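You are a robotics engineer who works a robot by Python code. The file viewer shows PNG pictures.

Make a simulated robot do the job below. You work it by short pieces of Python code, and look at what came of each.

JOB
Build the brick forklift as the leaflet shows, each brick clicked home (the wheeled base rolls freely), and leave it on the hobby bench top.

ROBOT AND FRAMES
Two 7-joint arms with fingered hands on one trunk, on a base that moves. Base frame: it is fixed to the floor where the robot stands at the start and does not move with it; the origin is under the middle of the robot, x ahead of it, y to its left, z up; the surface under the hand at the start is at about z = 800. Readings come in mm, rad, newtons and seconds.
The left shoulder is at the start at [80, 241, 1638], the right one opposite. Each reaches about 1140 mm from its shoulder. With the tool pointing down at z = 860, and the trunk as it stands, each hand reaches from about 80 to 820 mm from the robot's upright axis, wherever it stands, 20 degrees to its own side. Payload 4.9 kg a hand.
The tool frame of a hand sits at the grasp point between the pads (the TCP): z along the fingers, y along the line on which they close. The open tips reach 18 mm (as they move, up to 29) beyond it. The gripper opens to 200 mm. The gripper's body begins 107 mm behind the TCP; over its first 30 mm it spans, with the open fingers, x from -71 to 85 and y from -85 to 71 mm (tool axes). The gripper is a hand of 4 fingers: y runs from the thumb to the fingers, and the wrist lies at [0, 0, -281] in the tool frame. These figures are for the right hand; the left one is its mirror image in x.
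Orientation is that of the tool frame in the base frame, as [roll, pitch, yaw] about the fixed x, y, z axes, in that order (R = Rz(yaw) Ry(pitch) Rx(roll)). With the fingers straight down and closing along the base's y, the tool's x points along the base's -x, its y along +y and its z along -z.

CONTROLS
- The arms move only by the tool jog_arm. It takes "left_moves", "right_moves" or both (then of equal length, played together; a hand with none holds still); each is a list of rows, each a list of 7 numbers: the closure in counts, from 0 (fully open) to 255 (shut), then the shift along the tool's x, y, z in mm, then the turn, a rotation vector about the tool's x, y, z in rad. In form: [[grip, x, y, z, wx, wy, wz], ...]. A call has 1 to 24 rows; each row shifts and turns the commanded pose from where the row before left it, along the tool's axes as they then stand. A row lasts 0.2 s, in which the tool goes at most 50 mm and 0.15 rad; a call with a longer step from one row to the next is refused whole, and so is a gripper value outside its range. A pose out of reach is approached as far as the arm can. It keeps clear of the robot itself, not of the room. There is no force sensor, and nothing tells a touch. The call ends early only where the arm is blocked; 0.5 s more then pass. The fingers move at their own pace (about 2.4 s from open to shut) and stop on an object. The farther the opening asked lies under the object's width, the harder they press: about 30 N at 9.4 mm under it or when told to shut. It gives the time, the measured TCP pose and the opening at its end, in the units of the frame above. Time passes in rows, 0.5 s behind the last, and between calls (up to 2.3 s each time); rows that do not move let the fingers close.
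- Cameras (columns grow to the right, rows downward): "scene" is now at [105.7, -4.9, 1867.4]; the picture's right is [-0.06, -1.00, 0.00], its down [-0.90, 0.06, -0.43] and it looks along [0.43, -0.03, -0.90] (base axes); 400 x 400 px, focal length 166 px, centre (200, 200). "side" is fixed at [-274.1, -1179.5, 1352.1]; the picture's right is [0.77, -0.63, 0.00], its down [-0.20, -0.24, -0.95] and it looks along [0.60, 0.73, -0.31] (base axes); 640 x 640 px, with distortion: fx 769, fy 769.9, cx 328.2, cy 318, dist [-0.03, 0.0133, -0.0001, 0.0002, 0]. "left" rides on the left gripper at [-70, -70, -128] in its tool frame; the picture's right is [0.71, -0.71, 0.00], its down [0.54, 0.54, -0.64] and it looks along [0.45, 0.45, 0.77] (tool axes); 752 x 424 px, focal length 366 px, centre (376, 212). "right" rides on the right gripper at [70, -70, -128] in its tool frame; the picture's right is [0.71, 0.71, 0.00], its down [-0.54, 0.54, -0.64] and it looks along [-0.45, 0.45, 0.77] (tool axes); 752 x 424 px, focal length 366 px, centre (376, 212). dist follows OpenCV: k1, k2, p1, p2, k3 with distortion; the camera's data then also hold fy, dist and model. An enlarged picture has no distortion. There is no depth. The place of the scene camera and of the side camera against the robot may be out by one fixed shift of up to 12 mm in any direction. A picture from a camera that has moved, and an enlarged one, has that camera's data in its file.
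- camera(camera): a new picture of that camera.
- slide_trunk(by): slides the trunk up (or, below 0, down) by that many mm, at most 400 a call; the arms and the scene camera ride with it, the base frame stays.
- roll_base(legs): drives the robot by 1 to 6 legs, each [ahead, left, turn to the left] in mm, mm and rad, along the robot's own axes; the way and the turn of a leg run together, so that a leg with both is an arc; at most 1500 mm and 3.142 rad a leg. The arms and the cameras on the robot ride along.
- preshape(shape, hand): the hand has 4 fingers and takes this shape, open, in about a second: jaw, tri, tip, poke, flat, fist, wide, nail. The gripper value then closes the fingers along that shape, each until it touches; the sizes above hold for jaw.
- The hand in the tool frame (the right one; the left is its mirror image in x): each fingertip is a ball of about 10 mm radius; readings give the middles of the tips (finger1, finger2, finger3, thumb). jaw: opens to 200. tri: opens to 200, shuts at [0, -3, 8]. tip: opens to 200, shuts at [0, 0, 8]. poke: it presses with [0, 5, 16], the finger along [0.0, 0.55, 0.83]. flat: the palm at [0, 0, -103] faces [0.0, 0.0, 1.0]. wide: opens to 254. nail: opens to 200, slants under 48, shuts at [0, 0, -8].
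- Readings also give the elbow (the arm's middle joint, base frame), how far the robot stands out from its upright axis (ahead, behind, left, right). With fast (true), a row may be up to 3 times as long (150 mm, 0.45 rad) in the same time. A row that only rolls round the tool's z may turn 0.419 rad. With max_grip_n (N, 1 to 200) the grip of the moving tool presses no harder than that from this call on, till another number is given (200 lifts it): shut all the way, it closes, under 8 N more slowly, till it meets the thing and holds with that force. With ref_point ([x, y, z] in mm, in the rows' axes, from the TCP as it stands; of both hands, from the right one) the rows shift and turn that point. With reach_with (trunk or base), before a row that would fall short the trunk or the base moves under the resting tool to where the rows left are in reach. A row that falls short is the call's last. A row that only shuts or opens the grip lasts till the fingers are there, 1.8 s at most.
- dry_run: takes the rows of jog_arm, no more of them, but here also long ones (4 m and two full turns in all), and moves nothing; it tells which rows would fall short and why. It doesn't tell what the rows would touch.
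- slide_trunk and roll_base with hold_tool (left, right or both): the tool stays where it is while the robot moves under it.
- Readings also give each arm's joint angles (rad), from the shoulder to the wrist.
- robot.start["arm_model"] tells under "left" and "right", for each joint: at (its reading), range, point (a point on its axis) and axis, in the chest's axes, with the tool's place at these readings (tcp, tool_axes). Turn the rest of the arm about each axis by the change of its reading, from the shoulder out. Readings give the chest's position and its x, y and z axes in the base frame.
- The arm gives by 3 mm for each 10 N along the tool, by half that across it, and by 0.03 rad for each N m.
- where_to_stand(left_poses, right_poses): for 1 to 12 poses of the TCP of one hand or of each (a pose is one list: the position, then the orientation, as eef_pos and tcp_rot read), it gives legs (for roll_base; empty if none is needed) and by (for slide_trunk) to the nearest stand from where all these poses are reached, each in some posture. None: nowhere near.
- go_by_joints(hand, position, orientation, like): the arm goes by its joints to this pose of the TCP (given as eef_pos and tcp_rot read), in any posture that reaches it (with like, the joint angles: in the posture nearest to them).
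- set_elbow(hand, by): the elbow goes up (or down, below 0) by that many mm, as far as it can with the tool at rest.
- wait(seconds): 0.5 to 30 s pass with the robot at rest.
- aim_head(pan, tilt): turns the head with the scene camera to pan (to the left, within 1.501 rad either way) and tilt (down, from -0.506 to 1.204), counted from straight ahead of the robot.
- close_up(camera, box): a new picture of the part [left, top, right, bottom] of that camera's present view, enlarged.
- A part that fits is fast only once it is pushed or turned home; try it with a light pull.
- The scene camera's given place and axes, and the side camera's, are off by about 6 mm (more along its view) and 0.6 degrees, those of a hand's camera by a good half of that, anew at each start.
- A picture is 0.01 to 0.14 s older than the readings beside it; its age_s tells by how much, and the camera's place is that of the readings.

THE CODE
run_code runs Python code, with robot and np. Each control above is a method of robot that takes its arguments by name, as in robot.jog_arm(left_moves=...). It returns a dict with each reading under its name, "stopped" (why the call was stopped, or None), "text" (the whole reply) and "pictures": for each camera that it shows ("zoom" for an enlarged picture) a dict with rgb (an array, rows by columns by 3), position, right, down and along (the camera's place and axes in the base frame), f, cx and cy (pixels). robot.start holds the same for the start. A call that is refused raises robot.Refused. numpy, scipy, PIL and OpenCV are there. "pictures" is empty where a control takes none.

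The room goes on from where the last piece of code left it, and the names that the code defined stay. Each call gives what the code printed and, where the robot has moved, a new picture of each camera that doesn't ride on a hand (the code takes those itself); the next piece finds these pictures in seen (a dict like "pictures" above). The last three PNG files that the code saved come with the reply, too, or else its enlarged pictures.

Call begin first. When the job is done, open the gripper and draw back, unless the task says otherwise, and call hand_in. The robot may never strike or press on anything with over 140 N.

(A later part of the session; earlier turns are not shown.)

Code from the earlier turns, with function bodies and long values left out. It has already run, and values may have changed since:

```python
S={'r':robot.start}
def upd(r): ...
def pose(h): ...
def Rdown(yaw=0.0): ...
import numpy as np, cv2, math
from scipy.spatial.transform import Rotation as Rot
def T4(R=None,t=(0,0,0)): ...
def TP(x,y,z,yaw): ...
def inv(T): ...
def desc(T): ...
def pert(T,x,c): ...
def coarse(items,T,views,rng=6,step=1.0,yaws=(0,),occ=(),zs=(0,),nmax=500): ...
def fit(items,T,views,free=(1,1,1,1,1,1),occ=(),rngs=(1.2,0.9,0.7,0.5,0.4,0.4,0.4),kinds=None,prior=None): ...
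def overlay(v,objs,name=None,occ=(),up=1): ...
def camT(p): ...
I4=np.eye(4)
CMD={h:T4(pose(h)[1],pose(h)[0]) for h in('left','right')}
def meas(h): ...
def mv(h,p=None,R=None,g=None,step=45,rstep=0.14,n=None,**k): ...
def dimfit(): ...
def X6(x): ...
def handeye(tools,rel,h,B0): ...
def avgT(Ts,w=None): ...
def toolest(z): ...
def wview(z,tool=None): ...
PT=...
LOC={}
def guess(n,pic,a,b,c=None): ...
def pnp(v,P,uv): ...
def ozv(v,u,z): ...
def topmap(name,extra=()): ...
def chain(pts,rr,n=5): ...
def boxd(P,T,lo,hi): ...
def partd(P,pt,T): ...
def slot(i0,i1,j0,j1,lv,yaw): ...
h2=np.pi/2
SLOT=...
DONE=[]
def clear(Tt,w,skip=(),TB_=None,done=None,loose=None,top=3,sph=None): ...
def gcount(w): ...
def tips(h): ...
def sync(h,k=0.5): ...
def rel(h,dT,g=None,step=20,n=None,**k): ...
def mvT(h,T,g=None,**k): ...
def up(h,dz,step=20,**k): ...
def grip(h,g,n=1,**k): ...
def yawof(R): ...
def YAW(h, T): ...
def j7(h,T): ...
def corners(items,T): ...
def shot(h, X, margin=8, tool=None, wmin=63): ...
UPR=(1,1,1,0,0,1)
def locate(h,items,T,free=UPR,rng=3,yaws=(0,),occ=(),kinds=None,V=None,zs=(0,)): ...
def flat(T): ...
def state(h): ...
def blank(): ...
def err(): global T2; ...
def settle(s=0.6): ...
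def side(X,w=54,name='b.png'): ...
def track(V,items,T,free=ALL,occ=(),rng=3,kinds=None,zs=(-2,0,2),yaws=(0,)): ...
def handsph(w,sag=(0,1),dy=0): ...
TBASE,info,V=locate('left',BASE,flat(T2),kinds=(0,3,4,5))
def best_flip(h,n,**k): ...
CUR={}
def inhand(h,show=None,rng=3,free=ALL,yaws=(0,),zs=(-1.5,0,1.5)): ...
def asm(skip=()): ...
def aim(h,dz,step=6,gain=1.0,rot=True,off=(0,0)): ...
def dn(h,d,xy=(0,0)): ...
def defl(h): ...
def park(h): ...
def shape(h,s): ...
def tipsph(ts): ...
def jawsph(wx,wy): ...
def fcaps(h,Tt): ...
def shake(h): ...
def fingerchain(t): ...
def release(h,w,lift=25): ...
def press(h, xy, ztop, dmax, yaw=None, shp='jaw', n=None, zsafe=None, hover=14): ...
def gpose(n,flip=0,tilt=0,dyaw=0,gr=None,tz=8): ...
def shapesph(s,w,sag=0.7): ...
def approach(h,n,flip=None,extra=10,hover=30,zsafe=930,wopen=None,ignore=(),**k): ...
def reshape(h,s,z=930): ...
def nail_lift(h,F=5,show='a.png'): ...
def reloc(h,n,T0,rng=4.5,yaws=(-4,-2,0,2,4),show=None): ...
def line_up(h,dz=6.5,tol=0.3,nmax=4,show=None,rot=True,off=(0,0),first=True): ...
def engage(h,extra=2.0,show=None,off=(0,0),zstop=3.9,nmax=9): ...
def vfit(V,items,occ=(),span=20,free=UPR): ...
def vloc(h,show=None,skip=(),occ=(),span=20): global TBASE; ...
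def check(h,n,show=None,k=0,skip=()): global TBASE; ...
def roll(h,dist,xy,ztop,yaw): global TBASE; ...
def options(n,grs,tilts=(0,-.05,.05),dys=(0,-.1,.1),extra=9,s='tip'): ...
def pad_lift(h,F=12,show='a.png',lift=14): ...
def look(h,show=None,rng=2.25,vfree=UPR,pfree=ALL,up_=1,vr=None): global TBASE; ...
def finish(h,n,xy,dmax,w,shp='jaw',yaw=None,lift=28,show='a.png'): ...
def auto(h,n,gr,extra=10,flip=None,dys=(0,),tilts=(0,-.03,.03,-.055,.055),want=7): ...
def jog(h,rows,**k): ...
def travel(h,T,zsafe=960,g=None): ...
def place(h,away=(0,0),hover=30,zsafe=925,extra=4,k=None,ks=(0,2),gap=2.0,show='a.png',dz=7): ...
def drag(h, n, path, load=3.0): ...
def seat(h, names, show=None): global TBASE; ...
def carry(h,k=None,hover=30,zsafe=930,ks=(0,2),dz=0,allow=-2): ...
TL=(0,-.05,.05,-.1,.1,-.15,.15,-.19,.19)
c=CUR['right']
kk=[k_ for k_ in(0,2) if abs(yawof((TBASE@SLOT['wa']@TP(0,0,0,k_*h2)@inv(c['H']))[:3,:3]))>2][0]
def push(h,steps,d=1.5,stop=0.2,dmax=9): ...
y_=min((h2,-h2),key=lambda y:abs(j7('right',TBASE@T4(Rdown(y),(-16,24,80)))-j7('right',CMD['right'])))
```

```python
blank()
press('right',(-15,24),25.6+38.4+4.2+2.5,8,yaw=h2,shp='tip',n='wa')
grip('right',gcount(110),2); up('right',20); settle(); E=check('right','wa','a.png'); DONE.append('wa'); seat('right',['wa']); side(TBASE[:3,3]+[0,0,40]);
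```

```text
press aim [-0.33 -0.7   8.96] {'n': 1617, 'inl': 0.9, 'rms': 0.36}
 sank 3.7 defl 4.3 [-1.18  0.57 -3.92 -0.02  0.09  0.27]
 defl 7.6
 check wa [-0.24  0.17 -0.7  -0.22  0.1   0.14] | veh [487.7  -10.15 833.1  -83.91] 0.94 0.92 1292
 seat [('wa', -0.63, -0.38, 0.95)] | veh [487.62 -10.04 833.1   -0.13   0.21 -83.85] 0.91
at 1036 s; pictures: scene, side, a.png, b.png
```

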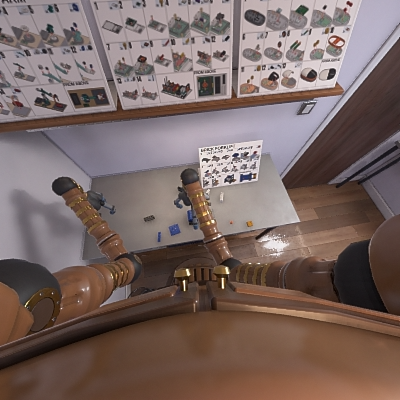

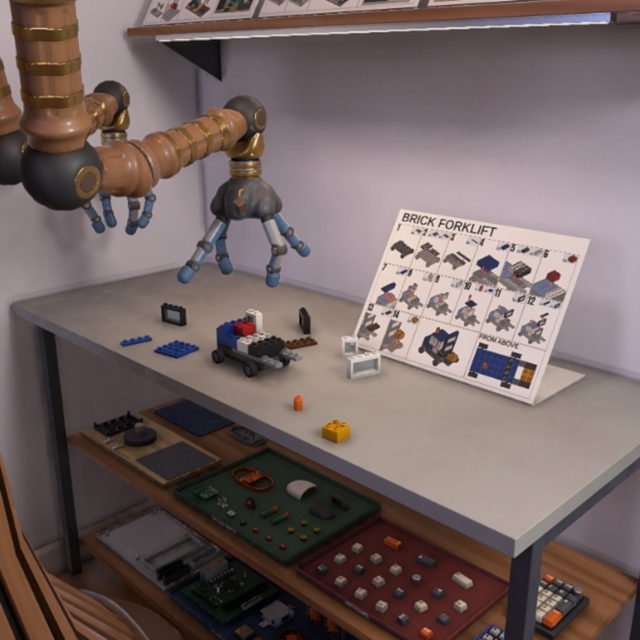

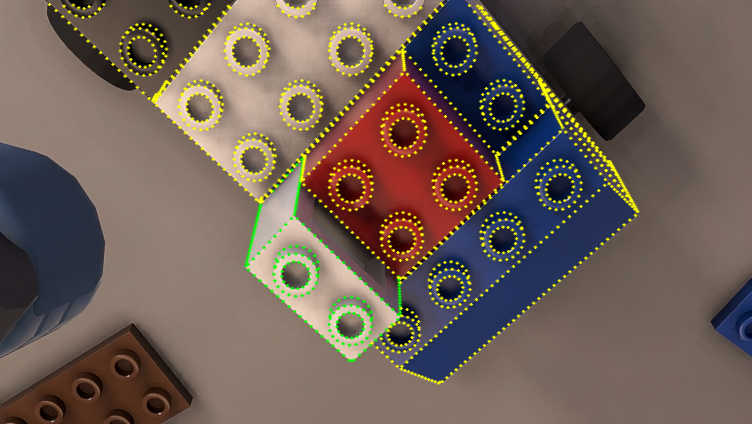

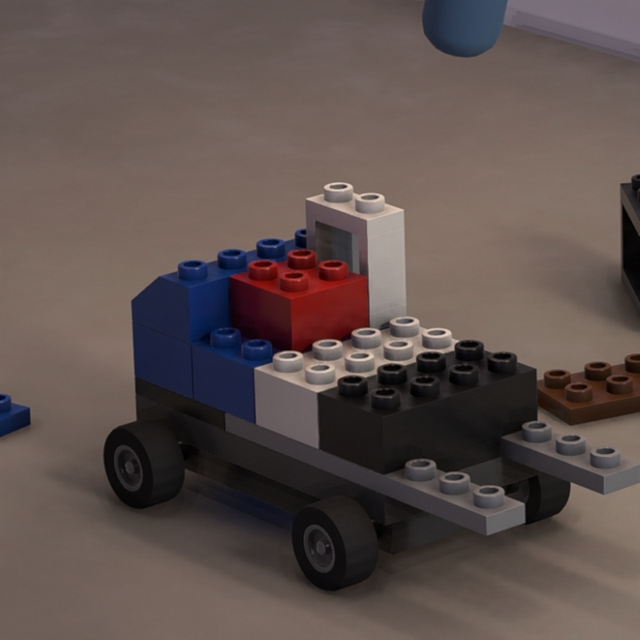

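```python
blank()
def posture(h,lo=0.05):
    j=S['r'][h+'_joint angles']
    if h=='right' and (j[0]>1.5 or j[1]<lo-0.3 or j[1]>0.75):
        p,R=pose(h); upd(robot.go_by_joints(hand=h,position=list(p),orientation=list(Rot.from_matrix(R).as_euler('xyz')),like=[1.0,0.5,-1.6,1.7,0.4,-1.7,j[6]])); settle(); CMD[h]=meas(h)
    print(' joints',j,'->',S['r'][h+'_joint angles'])
travel('right',T4(Rdown(-1.5),(560,-120,965)),965); posture('right')
k=auto('right','wb',('x',(0,0,36.2)),tilts=TL,want=8); print(k)
V=approach('right','wb',zsafe=950,**k)
T=pad_lift('right',10); assert T[2,3]>808
c=CUR['right']
for k_ in(0,2): Tt=TBASE@SLOT['wb']@TP(0,0,0,k_*h2)@inv(c['H']); print(k_,np.degrees(yawof(Tt[:3,:3])),j7('right',Tt))
up('right',60,step=10)
E=place('right',(1,-1),extra=2,zsafe=975,gap=1.5); state('right'); side(TBASE[:3,3]+[0,0,30]);
```

```text
joints [1.71, -0.48, -1.534, 1.705, -0.482, -1.676, -0.302] -> [0.688, 0.162, -1.056, 1.702, 0.147, -1.787, 0.323]
{'flip': 1, 'tilt': -0.15, 'dyaw': 0, 'gr': ('x', (0, 0, 36.2)), 'extra': 10}
wb flip 1 j7 -0.8 clear [('w4', 8.7), ('table', 10.6), ('leaf', 16.4)]
 seen [665.12 -95.15 799.12   0.     0.   148.89] {'n': 238, 'inl': 0.93, 'rms': 0.36}
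 err [-0.18 -0.49 -0.37  0.08  0.2  -0.1 ] {'n': 229, 'inl': 0.93, 'rms': 0.39}
right cmd [664.16 -94.54 842.07] meas-cmd [ 1.1   3.19 -0.62 -0.44 -0.14 -0.1 ] open 28.4 [[123.7, -0.6, 2.7], [-0.2, 22.7, 6.4], [-124.0, 0.0, 3.6], [-0.2, -22.7, 7.7]]
 in hand [-0.11 -0.25 -1.65 -0.85  0.17 -0.18] world [666.7  -95.66 800.5    0.04   0.9  148.94] {'n': 188, 'inl': 0.91, 'rms': 0.4}
 in hand [-0.04  0.28 -1.61  0.24  0.16 -0.24] world [665.62 -95.23 814.57   0.02  -0.12 148.79] {'n': 187, 'inl': 0.94, 'rms': 0.43}
right cmd [664.16 -94.54 856.07] meas-cmd [ 1.02  0.69 -0.29 -0.43 -0.08  0.01] open 28.0 [[114.8, -0.3, 6.4], [0.4, 22.4, 8.2], [-124.0, 0.0, 3.6], [-0.2, -22.7, 7.7]]
0 5.868616748403081 1.1041766208483181
2 -174.13138325159696 -2.036564161327254
wb k 0 j7 1.1 clear [('V.slope', 4.1), ('V.red', 11.0), ('V.bl2', 23.3)]
 off [ 0.21  1.81 32.38  0.06  0.36 -0.08] | veh [487.79  -9.65 832.5  -83.92] 0.96 0.92 1597
 off [ 0.74 -1.45 27.77  0.08  0.35 -0.08] | veh [488.    -9.92 832.01 -83.93] 0.95 0.92 1597
 off [ 1.26 -0.93  7.3  -0.06 -0.13 -0.09] | veh [488.51  -9.49 832.1  -83.95] 0.95 0.94 1465
 off [ 0.29 -0.83  7.71 -0.18 -0.25  0.35] | veh [487.39  -8.99 832.61 -83.94] 0.95 0.94 1474
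 off [ 0.33  0.47  6.67  0.31  0.16 -0.1 ] | veh [487.45  -9.38 832.17 -83.92] 0.95 0.94 1478
 off [ 0.3  -0.15  6.96 -0.27  0.13 -0.12] | veh [487.81  -9.42 831.67 -83.92] 0.95 0.94 1482
 off [ 0.32 -0.17  5.39 -0.28  0.19 -0.09] | veh [487.49  -9.15 831.95 -84.  ] 0.96 0.94 1466
 off [ 0.38 -0.12  4.07 -0.32  0.19 -0.08] | veh [487.8   -9.7  831.48 -83.96] 0.95 0.95 1446
 off [-0.34  0.27  2.75  1.4  -0.04 -0.15] | veh [488.36 -10.39 832.39 -83.97] 0.95 0.94 1438
 off [-0.29  0.23  2.42  1.5  -0.07 -0.16] | veh [487.98  -9.24 832.85 -83.93] 0.95 0.95 1417
right cmd [459.07   1.94 900.8 ] meas-cmd [-2.06  1.07 -0.6  -0.15  0.1   0.12] open 28.6 [[114.8, -0.3, 6.4], [0.4, 22.4, 8.2], [-125.0, 0.0, 3.8], [0.2, -23.3, 7.3]]
at 1073 s; pictures: scene, side, a.png, b.png
```

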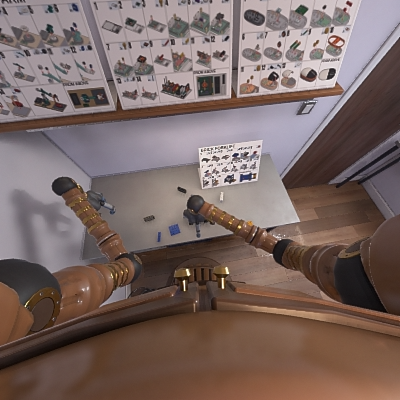

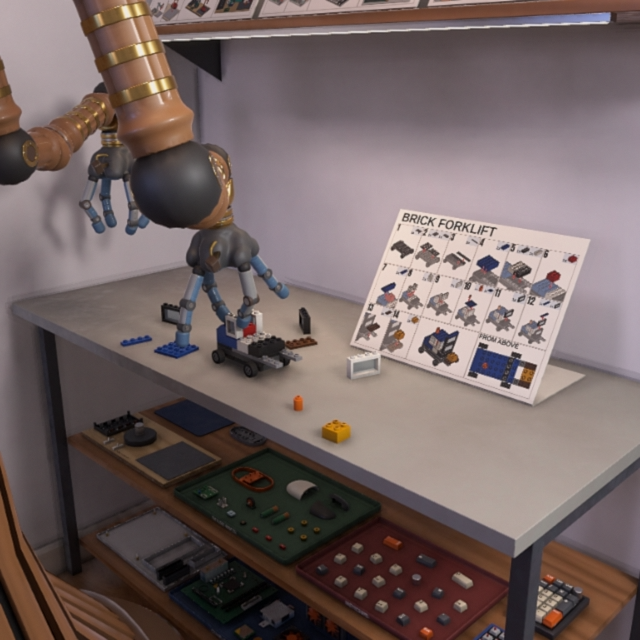

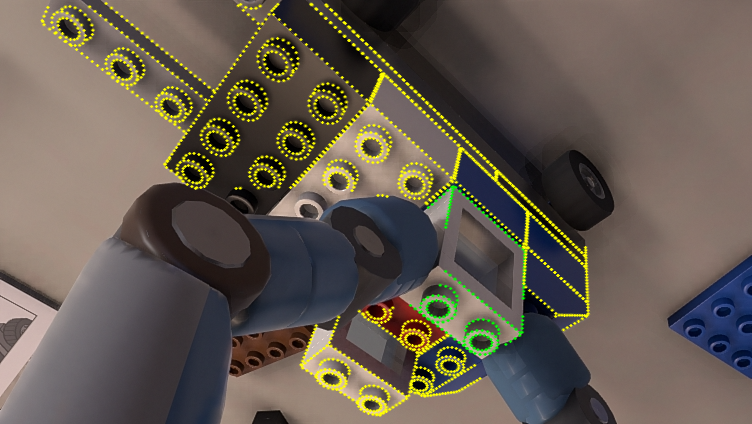

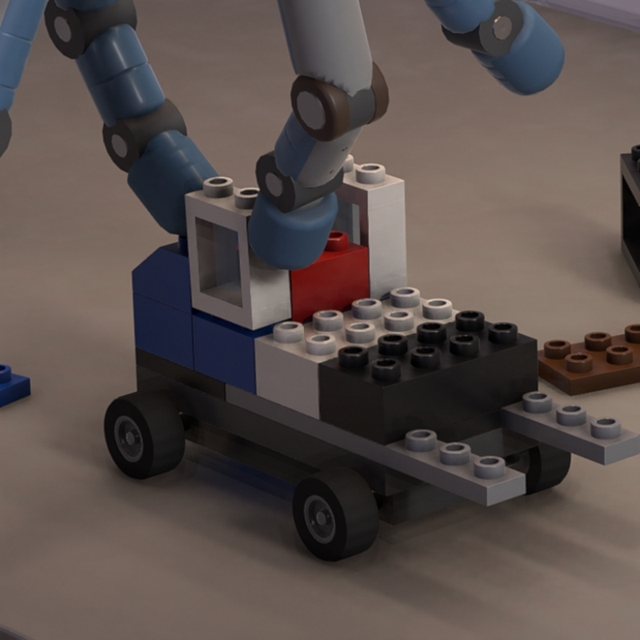

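```python
blank()
E=push('right',4,1.3,stop=1.0,dmax=4.5)
up('right',max(0,defl('right')+0.3),step=1.5); settle(); grip('right',gcount(44),2); settle(); up('right',40,step=8); grip('right',gcount(110),2); settle()
E=check('right','wb','a.png'); d=desc(E); assert np.abs(d[:2]).max()<1.2 and d[2]<4.3
press('right',(-16,-24),25.6+38.4+4.2+max(0,d[2]),8,yaw=h2,shp='tip',n='wb')
grip('right',gcount(110),2); up('right',20); settle(); E=check('right','wb','a.png'); DONE.append('wb'); seat('right',['wa','wb']); side(TBASE[:3,3]+[0,0,40]);
```

```text
off [-0.24  0.25  0.72  1.77  0.12 -0.15] | veh [487.95  -9.14 832.85 -83.97] 0.96 0.94 1410
 defl 0.6
 check wb [-0.17  0.21  0.57  2.03  0.79 -0.05] | veh [487.38  -3.67 831.82 -83.98] 0.96 0.91 1511
 press aim [ 1.73 -2.27 10.49] {'n': 1436, 'inl': 0.93, 'rms': 0.36}
 sank 1.9 defl 6.1 [-2.02  0.98 -6.49  0.04 -0.02  0.01]
 defl 8.3
 check wb [-0.27  0.26 -0.5   0.04  0.22 -0.03] | veh [489.   -16.79 832.52 -84.02] 0.95 0.93 1631
 seat [('wa', -0.52, -0.29, 0.94), ('wb', -0.41, -0.25, 0.96)] | veh [488.98 -16.78 832.55  -0.03   0.07 -83.99] 0.93
at 1099 s; pictures: scene, side, a.png, b.png
```

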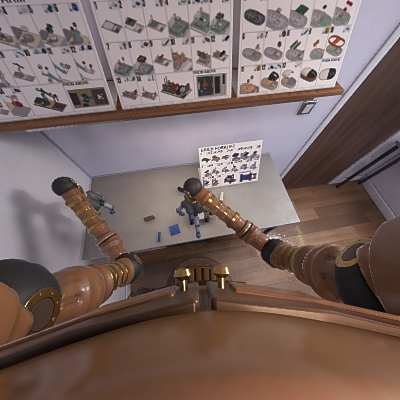

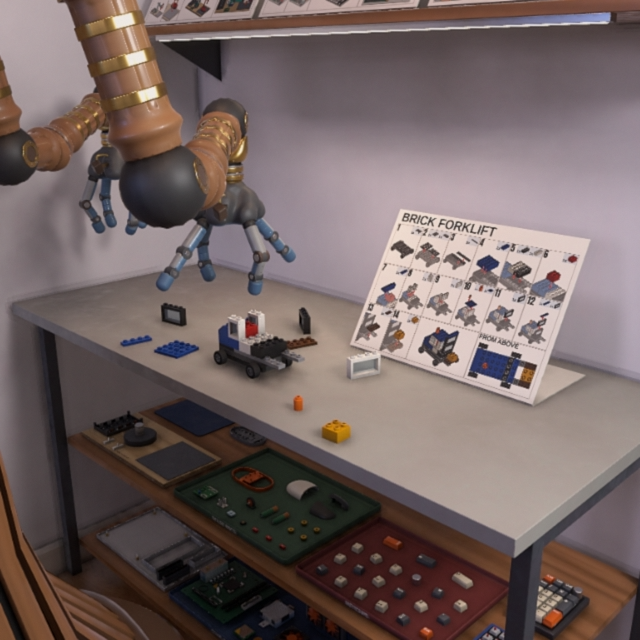

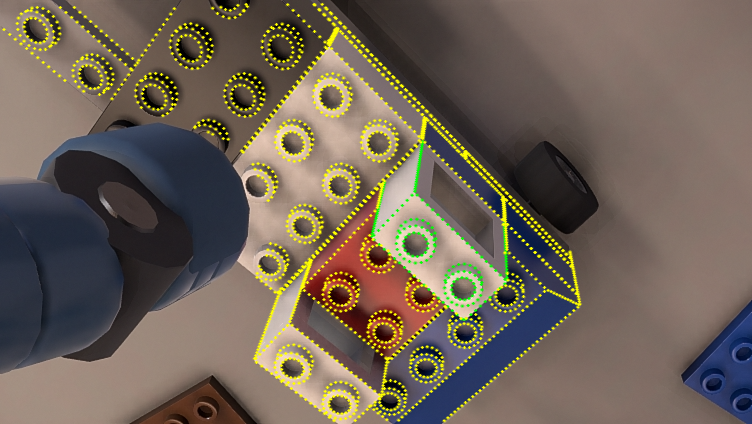

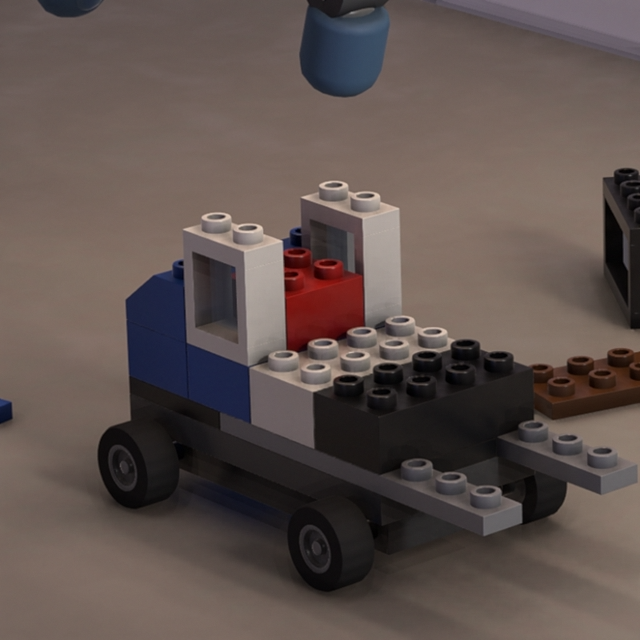

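```python
blank(); posture('right')
k=auto('right','w4',('x',(0,0,31)),tilts=TL,want=8); print(k)
V=approach('right','w4',zsafe=975,**k)
T=pad_lift('right',12); assert T[2,3]>808
up('right',70,step=12)
E=place('right',(0,0),extra=2,zsafe=985,hover=20); E=push('right',5,1.5,stop=-0.1,dmax=6); state('right'); side(TBASE[:3,3]+[0,0,30]);
```

```text
joints [0.876, 0.25, -1.669, 1.824, 0.253, -1.791, -0.826] -> [0.876, 0.25, -1.669, 1.824, 0.253, -1.791, -0.826]
{'flip': 1, 'tilt': 0, 'dyaw': 0, 'gr': ('x', (0, 0, 31)), 'extra': 10}
w4 flip 1 j7 -0.28 clear [('table', 24.0), ('V.g2', 43.6), ('leaf', 43.6)]
 seen [ 619.49 -185.97  799.84    0.      0.    169.95] {'n': 378, 'inl': 0.94, 'rms': 0.28}
 err [ 0.01  0.13  0.1  -0.05  0.02 -0.23] {'n': 388, 'inl': 0.94, 'rms': 0.27}
right cmd [ 618.87 -187.33  838.6 ] meas-cmd [ 1.14  0.54 -0.7  -0.04  0.13  0.12] open 60.7 [[115.9, -0.2, 6.2], [-0.5, 39.0, 8.0], [-118.7, 1.0, 5.2], [0.0, -39.3, 7.7]]
 in hand [-0.12  0.02 -0.62 -0.34  0.03 -0.32] world [ 620.15 -186.48  800.91   -0.02    0.29  170.05] {'n': 355, 'inl': 0.92, 'rms': 0.25}
 in hand [-0.18  0.06 -0.56 -0.4   0.06 -0.33] world [ 619.65 -186.7   814.29   -0.06    0.3   170.08] {'n': 355, 'inl': 0.92, 'rms': 0.27}
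right cmd [ 618.87 -187.33  852.6 ] meas-cmd [ 0.8   0.3  -0.   -0.04  0.13  0.12] open 60.7 [[115.9, -0.2, 6.2], [-0.5, 39.0, 8.0], [-119.4, 0.0, 6.1], [0.0, -39.3, 7.7]]
w4 k 2 j7 -0.35 clear [('V.wb', 15.0), ('V.wa', 15.8), ('V.white', 20.7)]
 off [-0.94  2.34 19.08 -0.2  -0.08 -0.24] | veh [488.03 -16.65 832.84 -83.96] 0.92 0.93 1389
 off [ 0.08 -0.35 18.01 -0.31 -0.05 -0.15] | veh [488.   -15.48 832.5  -84.  ] 0.95 0.93 1428
 off [ 0.12 -0.5   7.43  0.17 -0.16  0.35] | veh [487.68 -15.67 832.89 -84.01] 0.94 0.92 1473
 off [-0.28  0.53  6.83  0.2   0.28 -0.17] | veh [488.04 -16.12 832.35 -84.02] 0.95 0.93 1475
 off [ 0.59  0.46  7.1   0.18  0.25 -0.16] | veh [488.75 -17.25 832.25 -84.02] 0.95 0.93 1467
 off [ 0.24 -0.37  6.83  0.21  0.22 -0.2 ] | veh [488.06 -16.6  832.75 -84.03] 0.95 0.93 1479
 off [-0.05 -0.3   5.3   0.19  0.24 -0.18] | veh [488.43 -16.73 832.72 -84.01] 0.95 0.94 1501
 off [0.18 0.06 3.77 0.23 0.31 0.01] | veh [488.65 -16.15 832.35 -84.18] 0.94 0.95 1511
 off [0.16 0.08 3.09 0.11 0.54 0.04] | veh [488.63 -17.   832.65 -84.18] 0.94 0.94 1509
 off [0.17 0.09 2.91 0.03 0.73 0.04] | veh [487.98 -16.23 832.16 -84.17] 0.93 0.94 1511
 off [ 0.14  0.06  2.77 -0.02  1.43  0.06] | veh [487.49 -15.32 831.83 -84.27] 0.92 0.94 1512
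 off [0.1  0.06 2.5  0.07 3.08 0.05] | veh [488.01 -15.27 832.14 -84.21] 0.93 0.93 1495
 off [0.15 0.19 0.7  0.08 2.79 0.11] | veh [487.23 -14.91 832.12 -84.21] 0.91 0.95 1518
 off [ 0.11  0.13 -0.11  0.    0.64  0.05] | veh [486.94 -16.52 832.6  -84.21] 0.92 0.94 1552
 defl 4.9
right cmd [489.99 -41.27 889.69] meas-cmd [ 0.12 -0.29 -4.91 -0.16  0.04  0.11] open 61.7 [[115.9, -0.2, 6.2], [0.2, 38.8, 7.6], [-119.4, 0.0, 6.1], [0.2, -38.9, 7.2]]
at 1133 s; pictures: scene, side, a.png, b.png
```

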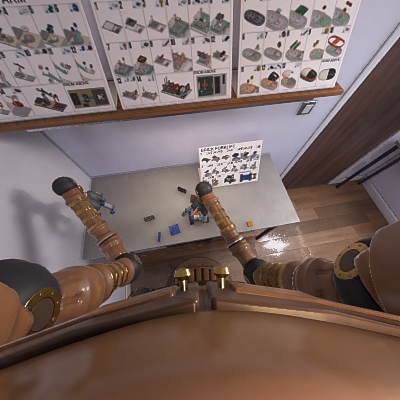

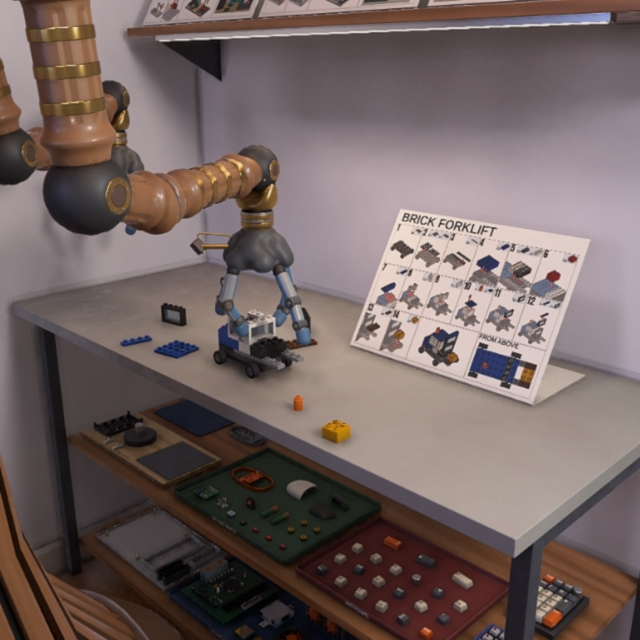

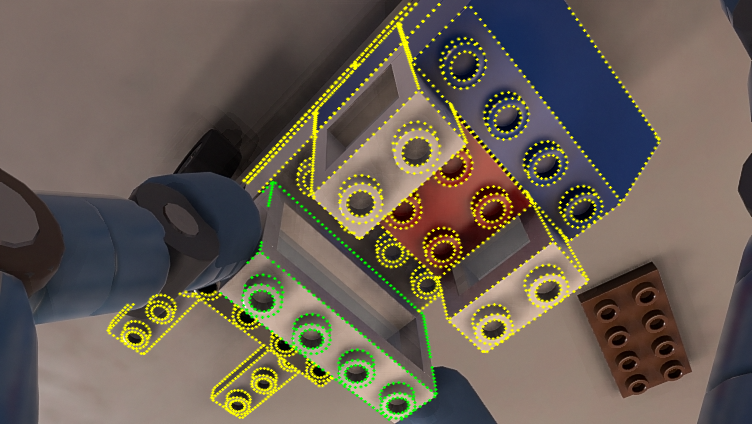

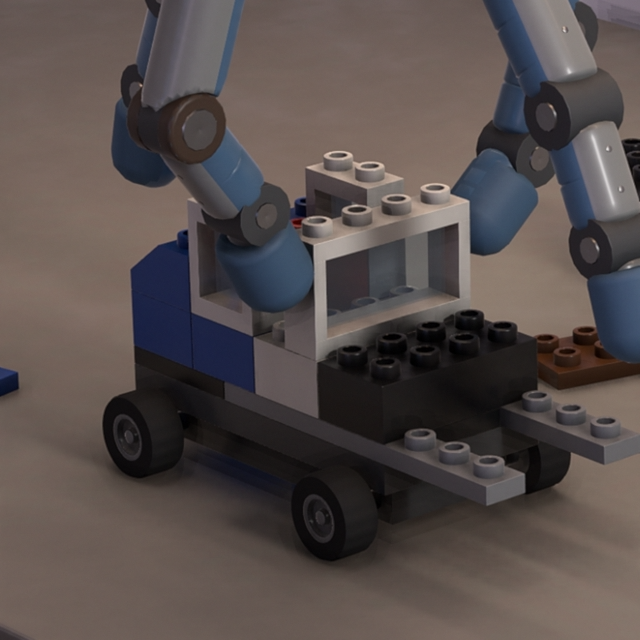

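```python
blank()
E=push('right',2,1.5,stop=-9,dmax=7)
up('right',max(0,defl('right')+0.3),step=1.5); settle(); grip('right',gcount(78),2); settle(); up('right',30,step=8)
press('right',(24,0),25.6+38.4+4.2,9,yaw=0.0,shp='tip',n='w4')
grip('right',gcount(110),2); up('right',20); settle(); E=check('right','w4','a.png'); DONE.append('w4'); seat('right',['wa','wb','w4'])
options('roof',[('x',(0,0,11.7)),('y',(0,0,11.7))],tilts=(0,),dys=(0,)); options('roof',[('x',(0,0,11.7))],tilts=(0,),dys=(0,),s='jaw')
```

```text
off [ 0.16  0.13 -0.23  0.01 -0.11  0.06] | veh [488.03 -17.6  832.43 -84.17] 0.92 0.94 1559
 off [ 0.2   0.2  -0.26  0.09 -0.15  0.03] | veh [488.32 -17.33 832.21 -84.19] 0.92 0.95 1554
 defl 5.9
 press aim [-0.12 -0.46 11.22] {'n': 1225, 'inl': 0.96, 'rms': 0.38}
 sank 6.3 defl 2.7 [-0.69 -2.82 -3.86  0.34 -0.06 -0.08]
 defl 9.7
 check w4 [ 0.23  0.17 -0.3   0.04 -0.15  0.05] | veh [488.47 -17.33 832.   -84.09] 0.96 0.95 1672
 seat [('wa', -0.37, -0.24, 0.94), ('wb', -0.21, -0.12, 0.94), ('w4', -0.14, -0.09, 0.96)] | veh [488.4  -17.27 832.09  -0.07   0.09 -84.04] 0.95
roof tip ('x', (0, 0, 11.7)) (15.2, 'V.slope', 0, 0) best [(15.2, 'V.slope', 0, 0)]
roof tip ('y', (0, 0, 11.7)) (-17.2, 'wheel', 0, 0) best [(-17.2, 'wheel', 0, 0)]
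roof jaw ('x', (0, 0, 11.7)) (15.2, 'V.slope', 0, 0) best [(15.2, 'V.slope', 0, 0)]
at 1157 s; pictures: scene, side, a.png
```

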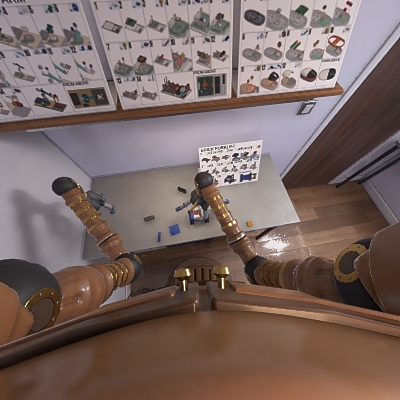

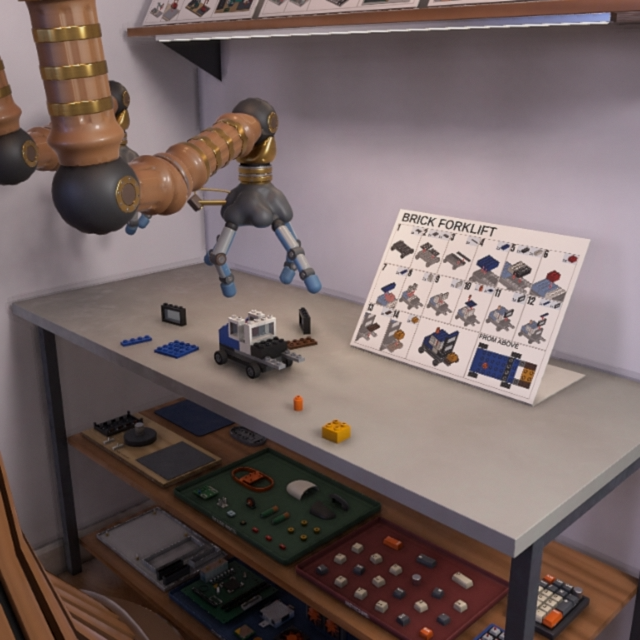

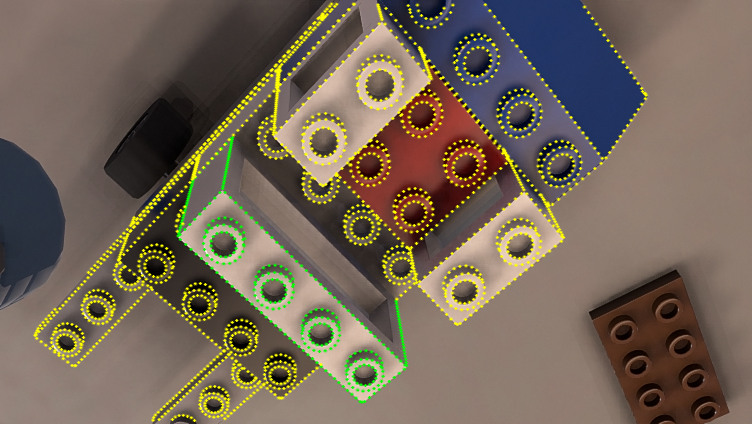

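```python
blank(); posture('right')
V=approach('right','roof',flip=1,gr=('x',(0,8,12.2)),zsafe=975)
grip('right',255,3,max_grip_n=6); settle(); state('right'); V,T=inhand('right')
for k in range(4):
    up('right',2.5,step=1.3); settle(); V,T=inhand('right',zs=(-3,-1.5,0,1.5)); print('   ',tips('right')[[1,3]].tolist(),S['r']['right_opening'])
up('right',4,step=2); settle(1.5); V,T=inhand('right','a.png',zs=(-4.5,-3,-1.5,0,1.5)); state('right')
```

```text
joints [0.599, 0.009, -1.061, 1.822, 0.003, -1.827, 0.358] -> [0.599, 0.009, -1.061, 1.822, 0.003, -1.827, 0.358]
roof flip 1 j7 1.01 clear [('table', 5.2), ('V.slope', 13.6), ('V.bl2', 15.5)]
 seen [412.18 144.65 800.09   0.     0.   -72.91] {'n': 948, 'inl': 0.95, 'rms': 0.31}
 err [ 0.24  0.21  0.45 -0.06 -0.08  0.04] {'n': 987, 'inl': 0.93, 'rms': 0.31}
right cmd [419.81 146.05 820.91] meas-cmd [ 1.42  0.18  0.2   0.02  0.23 -0.15] open 56.0 [[126.1, 0.3, 1.0], [-0.3, 35.9, 6.8], [-125.8, 0.2, 1.7], [0.1, -34.1, 7.0]]
 in hand [ 0.31  1.15  0.84  0.07 -0.18 -0.04] world [410.51 145.3  800.27   0.08  -0.03 -72.66] {'n': 855, 'inl': 0.95, 'rms': 0.3}
 in hand [ 0.43  0.5   3.22  0.05 -0.18 -0.5 ] world [410.32 144.74 800.34   0.09  -0.03 -72.2 ] {'n': 838, 'inl': 0.94, 'rms': 0.3}
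    [[-0.4, 35.2, 6.5], [-0.3, -33.0, 6.9]] 53.3
 in hand [ 0.47 -0.67  5.34 -0.05 -0.23 -0.53] world [411.38 143.78 799.52   0.13  -0.05 -72.29] {'n': 787, 'inl': 0.93, 'rms': 0.31}
    [[0.5, 31.2, 6.4], [-0.2, -28.3, 5.0]] 50.7
 in hand [ 0.67 -1.74  5.59 -0.8  -1.38 -0.5 ] world [410.9  143.53 801.09   1.32   0.78 -72.32] {'n': 790, 'inl': 0.94, 'rms': 0.32}
    [[0.1, 29.9, 6.1], [0.3, -29.3, 6.2]] 50.3
 in hand [ 1.28 -2.42  5.54 -0.92 -4.51 -0.42] world [411.38 142.37 803.29   4.45   0.92 -72.3 ] {'n': 776, 'inl': 0.95, 'rms': 0.33}
    [[0.3, 28.5, 6.0], [0.3, -29.3, 6.2]] 50.1
 in hand [  2.32  -2.63   5.91  -1.06 -10.35  -0.34] world [413.8  142.84 806.42  10.26   0.98 -72.25] {'n': 792, 'inl': 0.97, 'rms': 0.34}
right cmd [419.81 146.05 834.91] meas-cmd [ 0.25  1.28  2.11  0.09  0.17 -0.09] open 50.1 [[116.2, -0.6, 6.1], [-0.4, 29.2, 5.0], [-115.4, -0.4, 6.4], [0.3, -29.3, 6.2]]
at 1175 s; pictures: scene, side, a.png
```

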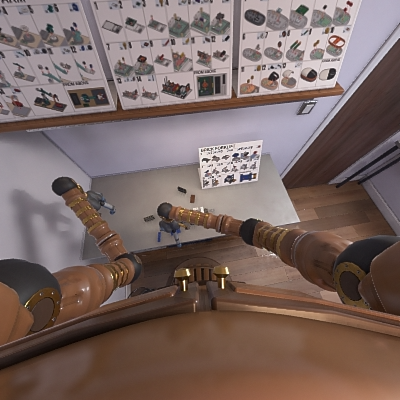

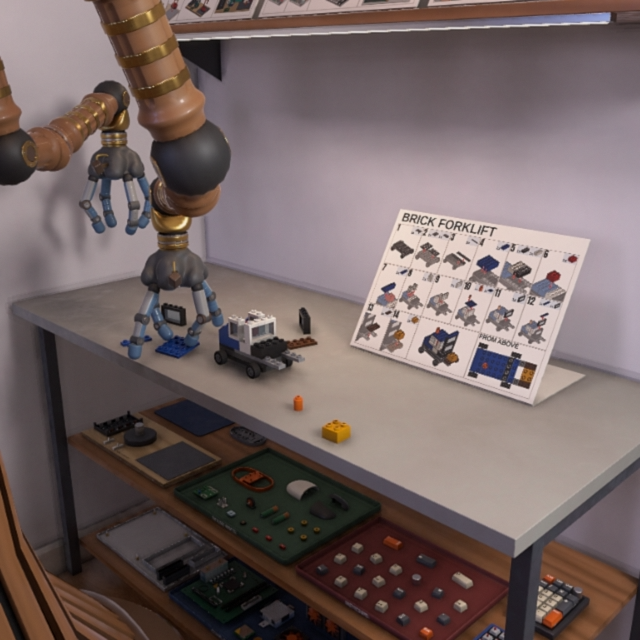

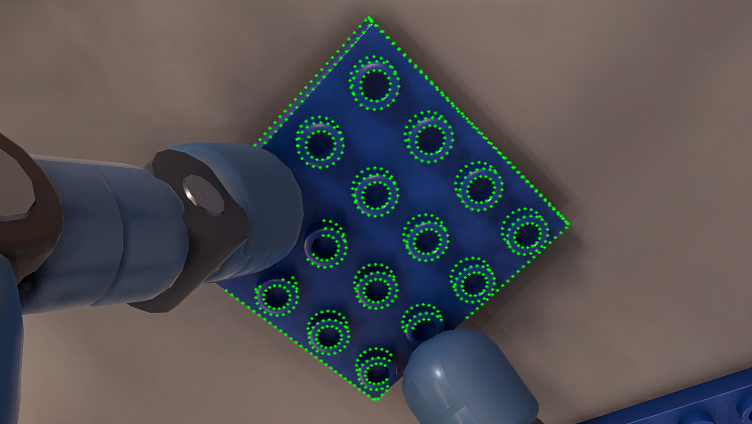

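```python
blank(); up('right',-8.5,step=2); settle(); V,T=inhand('right',zs=(-3,-1.5,0,1.5),rng=4.5)
grip('right',gcount(76),2); settle(); up('right',40,step=8); settle(); reloc('right','roof',T,rng=6)
reshape('right','jaw',960)
a=math.atan2(8,24)
V=approach('right','roof',flip=1,gr=('x',(0,0,18.6)),dyaw=a,wopen=72,zsafe=960)
grip('right',255,3,max_grip_n=6); settle(); state('right'); V,T=inhand('right')
for k in range(2):
    up('right',3,step=1.3); settle(); V,T=inhand('right',zs=(-3,-1.5,0,1.5))
up('right',5,step=2); settle(1.5); V,T=inhand('right','a.png',zs=(-4.5,-3,-1.5,0,1.5)); state('right')
```

```text
in hand [ 0.37 -3.23  6.44 -0.29 -0.22 -0.37] world [411.82 141.23 800.08   0.08   0.05 -72.41] {'n': 727, 'inl': 0.93, 'rms': 0.32}
  roof lies [413.58 143.73 800.85   0.     0.   -75.56] {'n': 940, 'inl': 0.41, 'rms': 0.36}
roof flip 1 j7 1.29 clear [('V.slope', 20.2), ('V.bl2', 22.9), ('V.p34', 30.6)]
 seen [413.45 143.88 799.8    0.     0.   -75.48] {'n': 887, 'inl': 0.41, 'rms': 0.34}
Traceback (most recent call last):
  File "code93", line 6, in <module>
    V=approach('right','roof',flip=1,gr=('x',(0,0,18.6)),dyaw=a,wopen=72,zsafe=960)
  File "code51", line 19, in approach
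    T,info,V=locate(h,it,LOC[n],free=fr,yaws=(-.03,0,.03) if PT[n].kind!='round' else (0,),rng=4.5,zs=(-1.5,0,1.5)); print(' seen',desc(T),info); assert info['inl']>0.75
                                                                                                                                                         ^^^^^^^^^^^^^^^^
AssertionError
at 1186 s; pictures: scene, side, a.png
```

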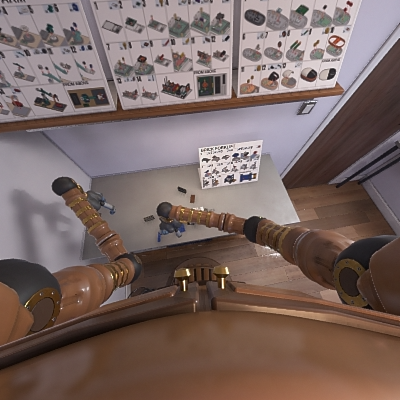

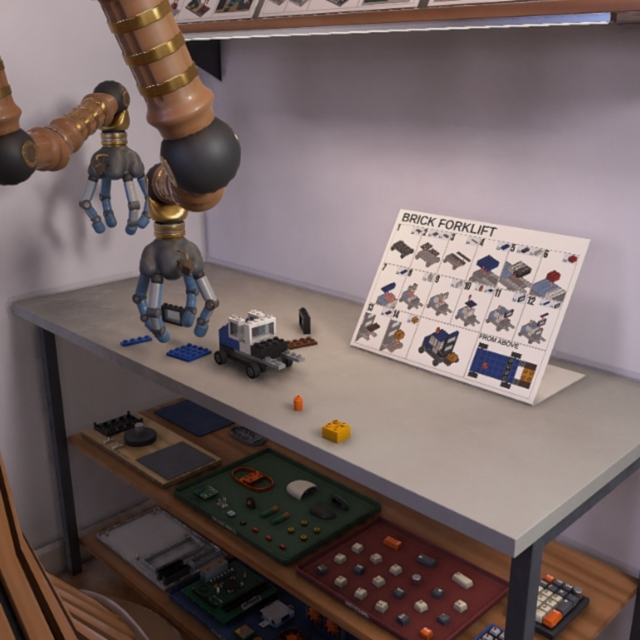

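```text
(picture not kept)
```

```python
up('right',50,step=15); grip('right',gcount(150),2); settle()
V=shot('right',corners([(PT['roof'],I4)],T4(None,(10,-35,0))@LOC['roof']),margin=40)
T=coarse([(PT['roof'],I4)],T4(None,(10,-35,0))@LOC['roof'],[V],rng=20,step=1,yaws=np.radians(range(-9,10,3))); T,info=fit([(PT['roof'],I4)],T,[V],UPR); print(desc(T),info)
overlay(V,[([(PT['roof'],I4)],T)],'a.png')
```

```text
[421.64 113.12 799.52   0.     0.   -75.39] {'n': 911, 'inl': 0.93, 'rms': 0.37}
at 1189 s; pictures: scene, side, a.png
```

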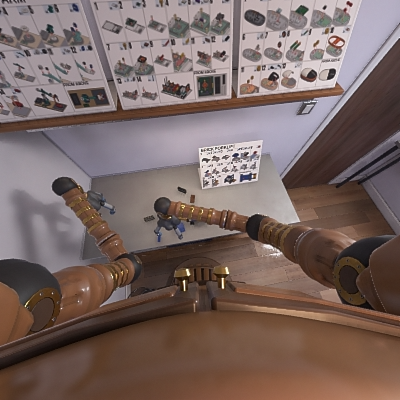

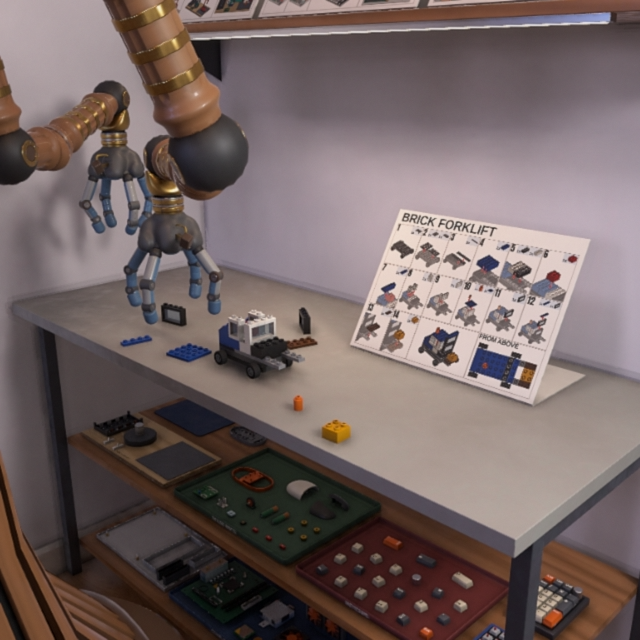

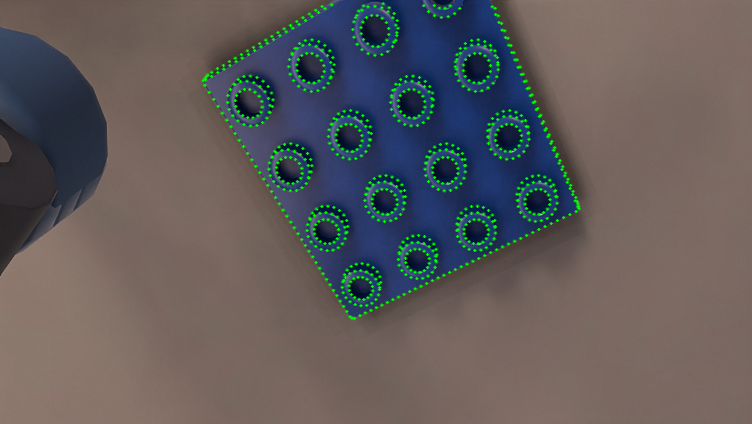

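```python
blank(); LOC['roof']=TP(T[0,3],T[1,3],800,math.atan2(T[1,0],T[0,0]))
travel('right',TBASE@T4(Rdown(0),(24,0,140)),975); reshape('right','tip',975)
roll('right',50,(24,0),68.0,0.0)
reshape('right','jaw',975)
V=approach('right','roof',flip=1,gr=('x',(0,0,18.6)),dyaw=-a,wopen=72,zsafe=975)
grip('right',255,3,max_grip_n=6); settle(); state('right'); V,T=inhand('right')
for k in range(2):
    up('right',3,step=1.3); settle(); V,T=inhand('right',zs=(-3,-1.5,0,1.5))
up('right',5,step=2); settle(1.5); V,T=inhand('right','a.png',zs=(-4.5,-3,-1.5,0,1.5)); state('right')
```

```text
veh [493.21 -66.46 832.78   0.     0.   -84.07] {'n': 1558, 'inl': 0.94, 'rms': 0.34}
roof flip 1 j7 0.7 clear [('V.slope', 42.2), ('V.bl2', 43.8), ('wheel', 48.4)]
 seen [421.69 112.24 800.06   0.     0.   -75.52] {'n': 861, 'inl': 0.96, 'rms': 0.32}
 err [-0.14 -0.22  0.42  0.09 -0.12  0.1 ] {'n': 919, 'inl': 0.97, 'rms': 0.33}
right cmd [422.22 111.89 827.32] meas-cmd [ 0.63  0.07 -0.48 -0.1  -0.14 -0.08] open 43.7 [[31.8, -0.7, 8.3], [-0.3, 30.0, 7.7], [-32.4, -1.0, 8.1], [0.6, -30.3, 8.0]]
 in hand [ 0.27 -1.74  1.34 -0.    0.3  -0.22] world [421.32 111.11 800.73  -0.09   0.04 -75.34] {'n': 559, 'inl': 0.95, 'rms': 0.32}
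 in hand [ 0.2  -4.78  1.7  -1.19  0.46 -3.38] world [420.66 108.79 801.47  -0.04   1.3  -72.1 ] {'n': 474, 'inl': 0.95, 'rms': 0.32}
 in hand [ 0.09 -5.3   1.71 -1.45  0.53 -4.02] world [420.51 108.37 804.47  -0.04   1.55 -71.46] {'n': 462, 'inl': 0.96, 'rms': 0.32}
 in hand [ 0.1  -5.29  1.75 -1.46  0.44 -4.04] world [421.36 108.69 808.89   0.05   1.55 -71.48] {'n': 463, 'inl': 0.95, 'rms': 0.33}
right cmd [422.22 111.89 838.32] meas-cmd [-0.02  0.82  1.42 -0.16  0.09 -0.08] open 43.2 [[31.8, -2.4, 7.6], [1.1, 28.9, 7.5], [-31.0, -1.0, 7.8], [-0.7, -25.9, 4.7]]
at 1233 s; pictures: scene, side, a.png
```

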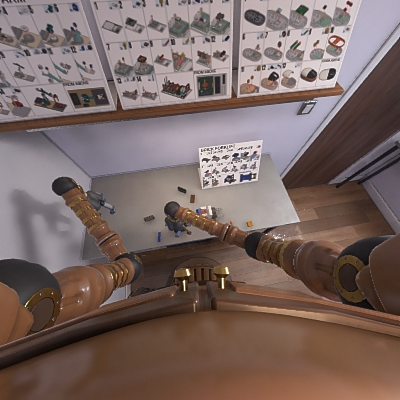

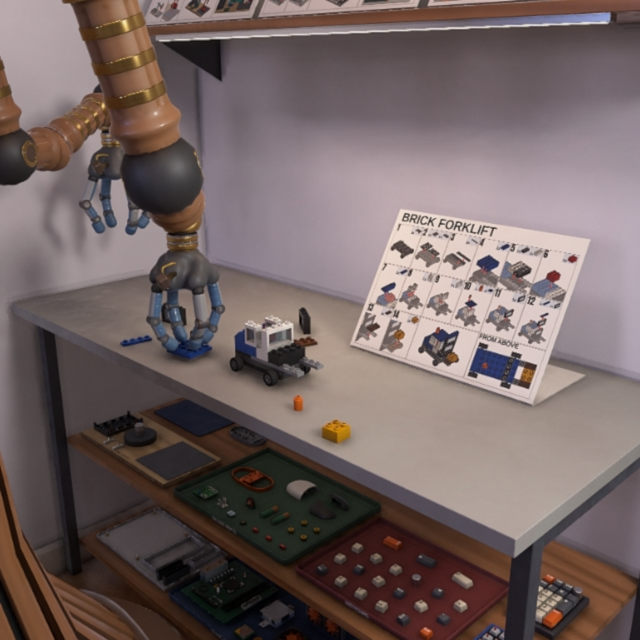

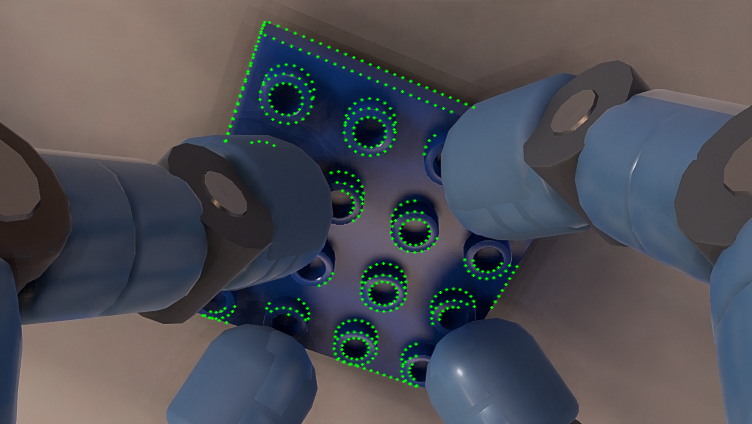

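```python
blank()
for k in range(3):
    shake('right'); V,T=inhand('right'); print('  ',tips('right').tolist())
```

```text
in hand [ 0.09 -5.37  1.75 -1.51  0.49 -4.09] world [421.88 108.64 809.61   0.02   1.6  -71.39] {'n': 441, 'inl': 0.94, 'rms': 0.33}
   [[31.8, -2.4, 7.6], [0.8, 26.8, 7.1], [-31.0, -1.0, 7.8], [-0.7, -25.9, 4.7]]
 in hand [ 0.1  -5.43  1.75 -1.54  0.49 -4.11] world [420.85 107.3  808.42   0.02   1.56 -71.36] {'n': 445, 'inl': 0.95, 'rms': 0.34}
   [[31.8, -2.4, 7.6], [0.8, 26.8, 7.1], [-31.0, -1.0, 7.8], [-0.7, -25.9, 4.7]]
 in hand [ 0.09 -5.46  1.82 -1.61  0.47 -4.13] world [420.65 109.78 809.9    0.08   1.65 -71.31] {'n': 445, 'inl': 0.94, 'rms': 0.33}
   [[31.8, -2.4, 7.6], [0.8, 26.8, 7.1], [-31.0, -1.0, 7.8], [-0.7, -25.9, 4.7]]
at 1245 s; pictures: scene, side, a.png
```

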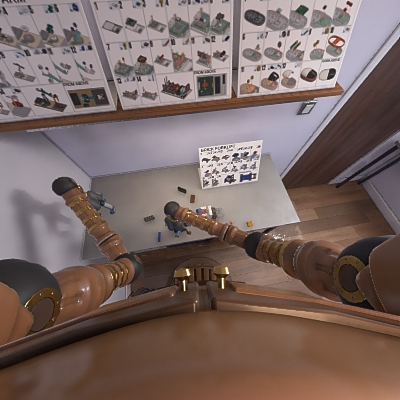

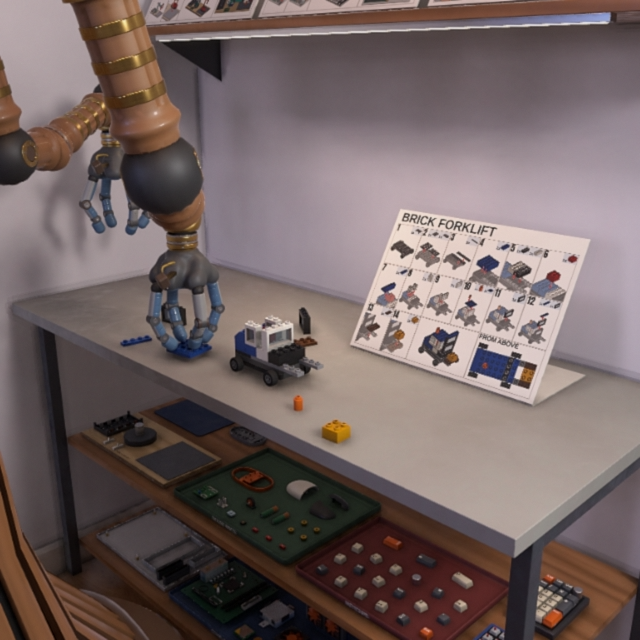

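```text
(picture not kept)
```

```python
blank(); up('right',110,step=10)
E=place('right',(0,0),extra=3,zsafe=950,hover=16,k=0); state('right'); side(TBASE[:3,3]+[0,0,40]);
```

```text
roof k 0 j7 0.87 clear [('V.wb', 9.5), ('V.wa', 11.2), ('V.w4', 13.1)]
 off [-1.12 -0.27 15.76 -0.22  0.02  0.06] | veh [492.92 -65.91 832.57 -84.05] 0.96 0.93 1040
 off [-0.16 -0.03 13.55  0.17 -0.22  0.03] | veh [492.87 -66.01 831.98 -84.08] 0.95 0.93 1012
 off [ 0.26  0.87  7.66  0.21 -0.14  0.04] | veh [492.63 -67.16 831.61 -84.1 ] 0.95 0.93 948
 off [ 0.08 -0.3   7.4  -0.36  0.25  0.03] | veh [493.1  -66.28 832.39 -84.11] 0.95 0.93 965
 off [-0.15 -0.25  6.62 -0.37  0.3   0.05] | veh [493.   -66.11 832.95 -84.12] 0.95 0.93 971
 off [-0.63  0.12  4.17 -0.2   0.44  0.08] | veh [493.39 -65.89 832.16 -84.1 ] 0.95 0.93 969
 off [ 0.11 -0.32  4.   -0.48 -0.45  0.09] | veh [493.76 -65.03 833.13 -84.29] 0.93 0.92 999
 off [ 0.14 -0.38  3.88 -0.5  -0.41  0.1 ] | veh [494.14 -63.98 832.37 -84.27] 0.92 0.94 995
 off [ 0.18 -0.44  3.66 -0.4  -0.6   0.08] | veh [493.28 -64.01 832.18 -84.27] 0.91 0.92 979
right cmd [494.76 -62.37 922.64] meas-cmd [-0.14  0.35 -3.37 -0.14 -0.08 -0.15] open 42.7 [[32.8, -1.2, 8.1], [-0.2, 21.5, 3.8], [-30.6, -0.2, 8.2], [0.5, -24.8, 5.5]]
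at 1270 s; pictures: scene, side, a.png, b.png
```

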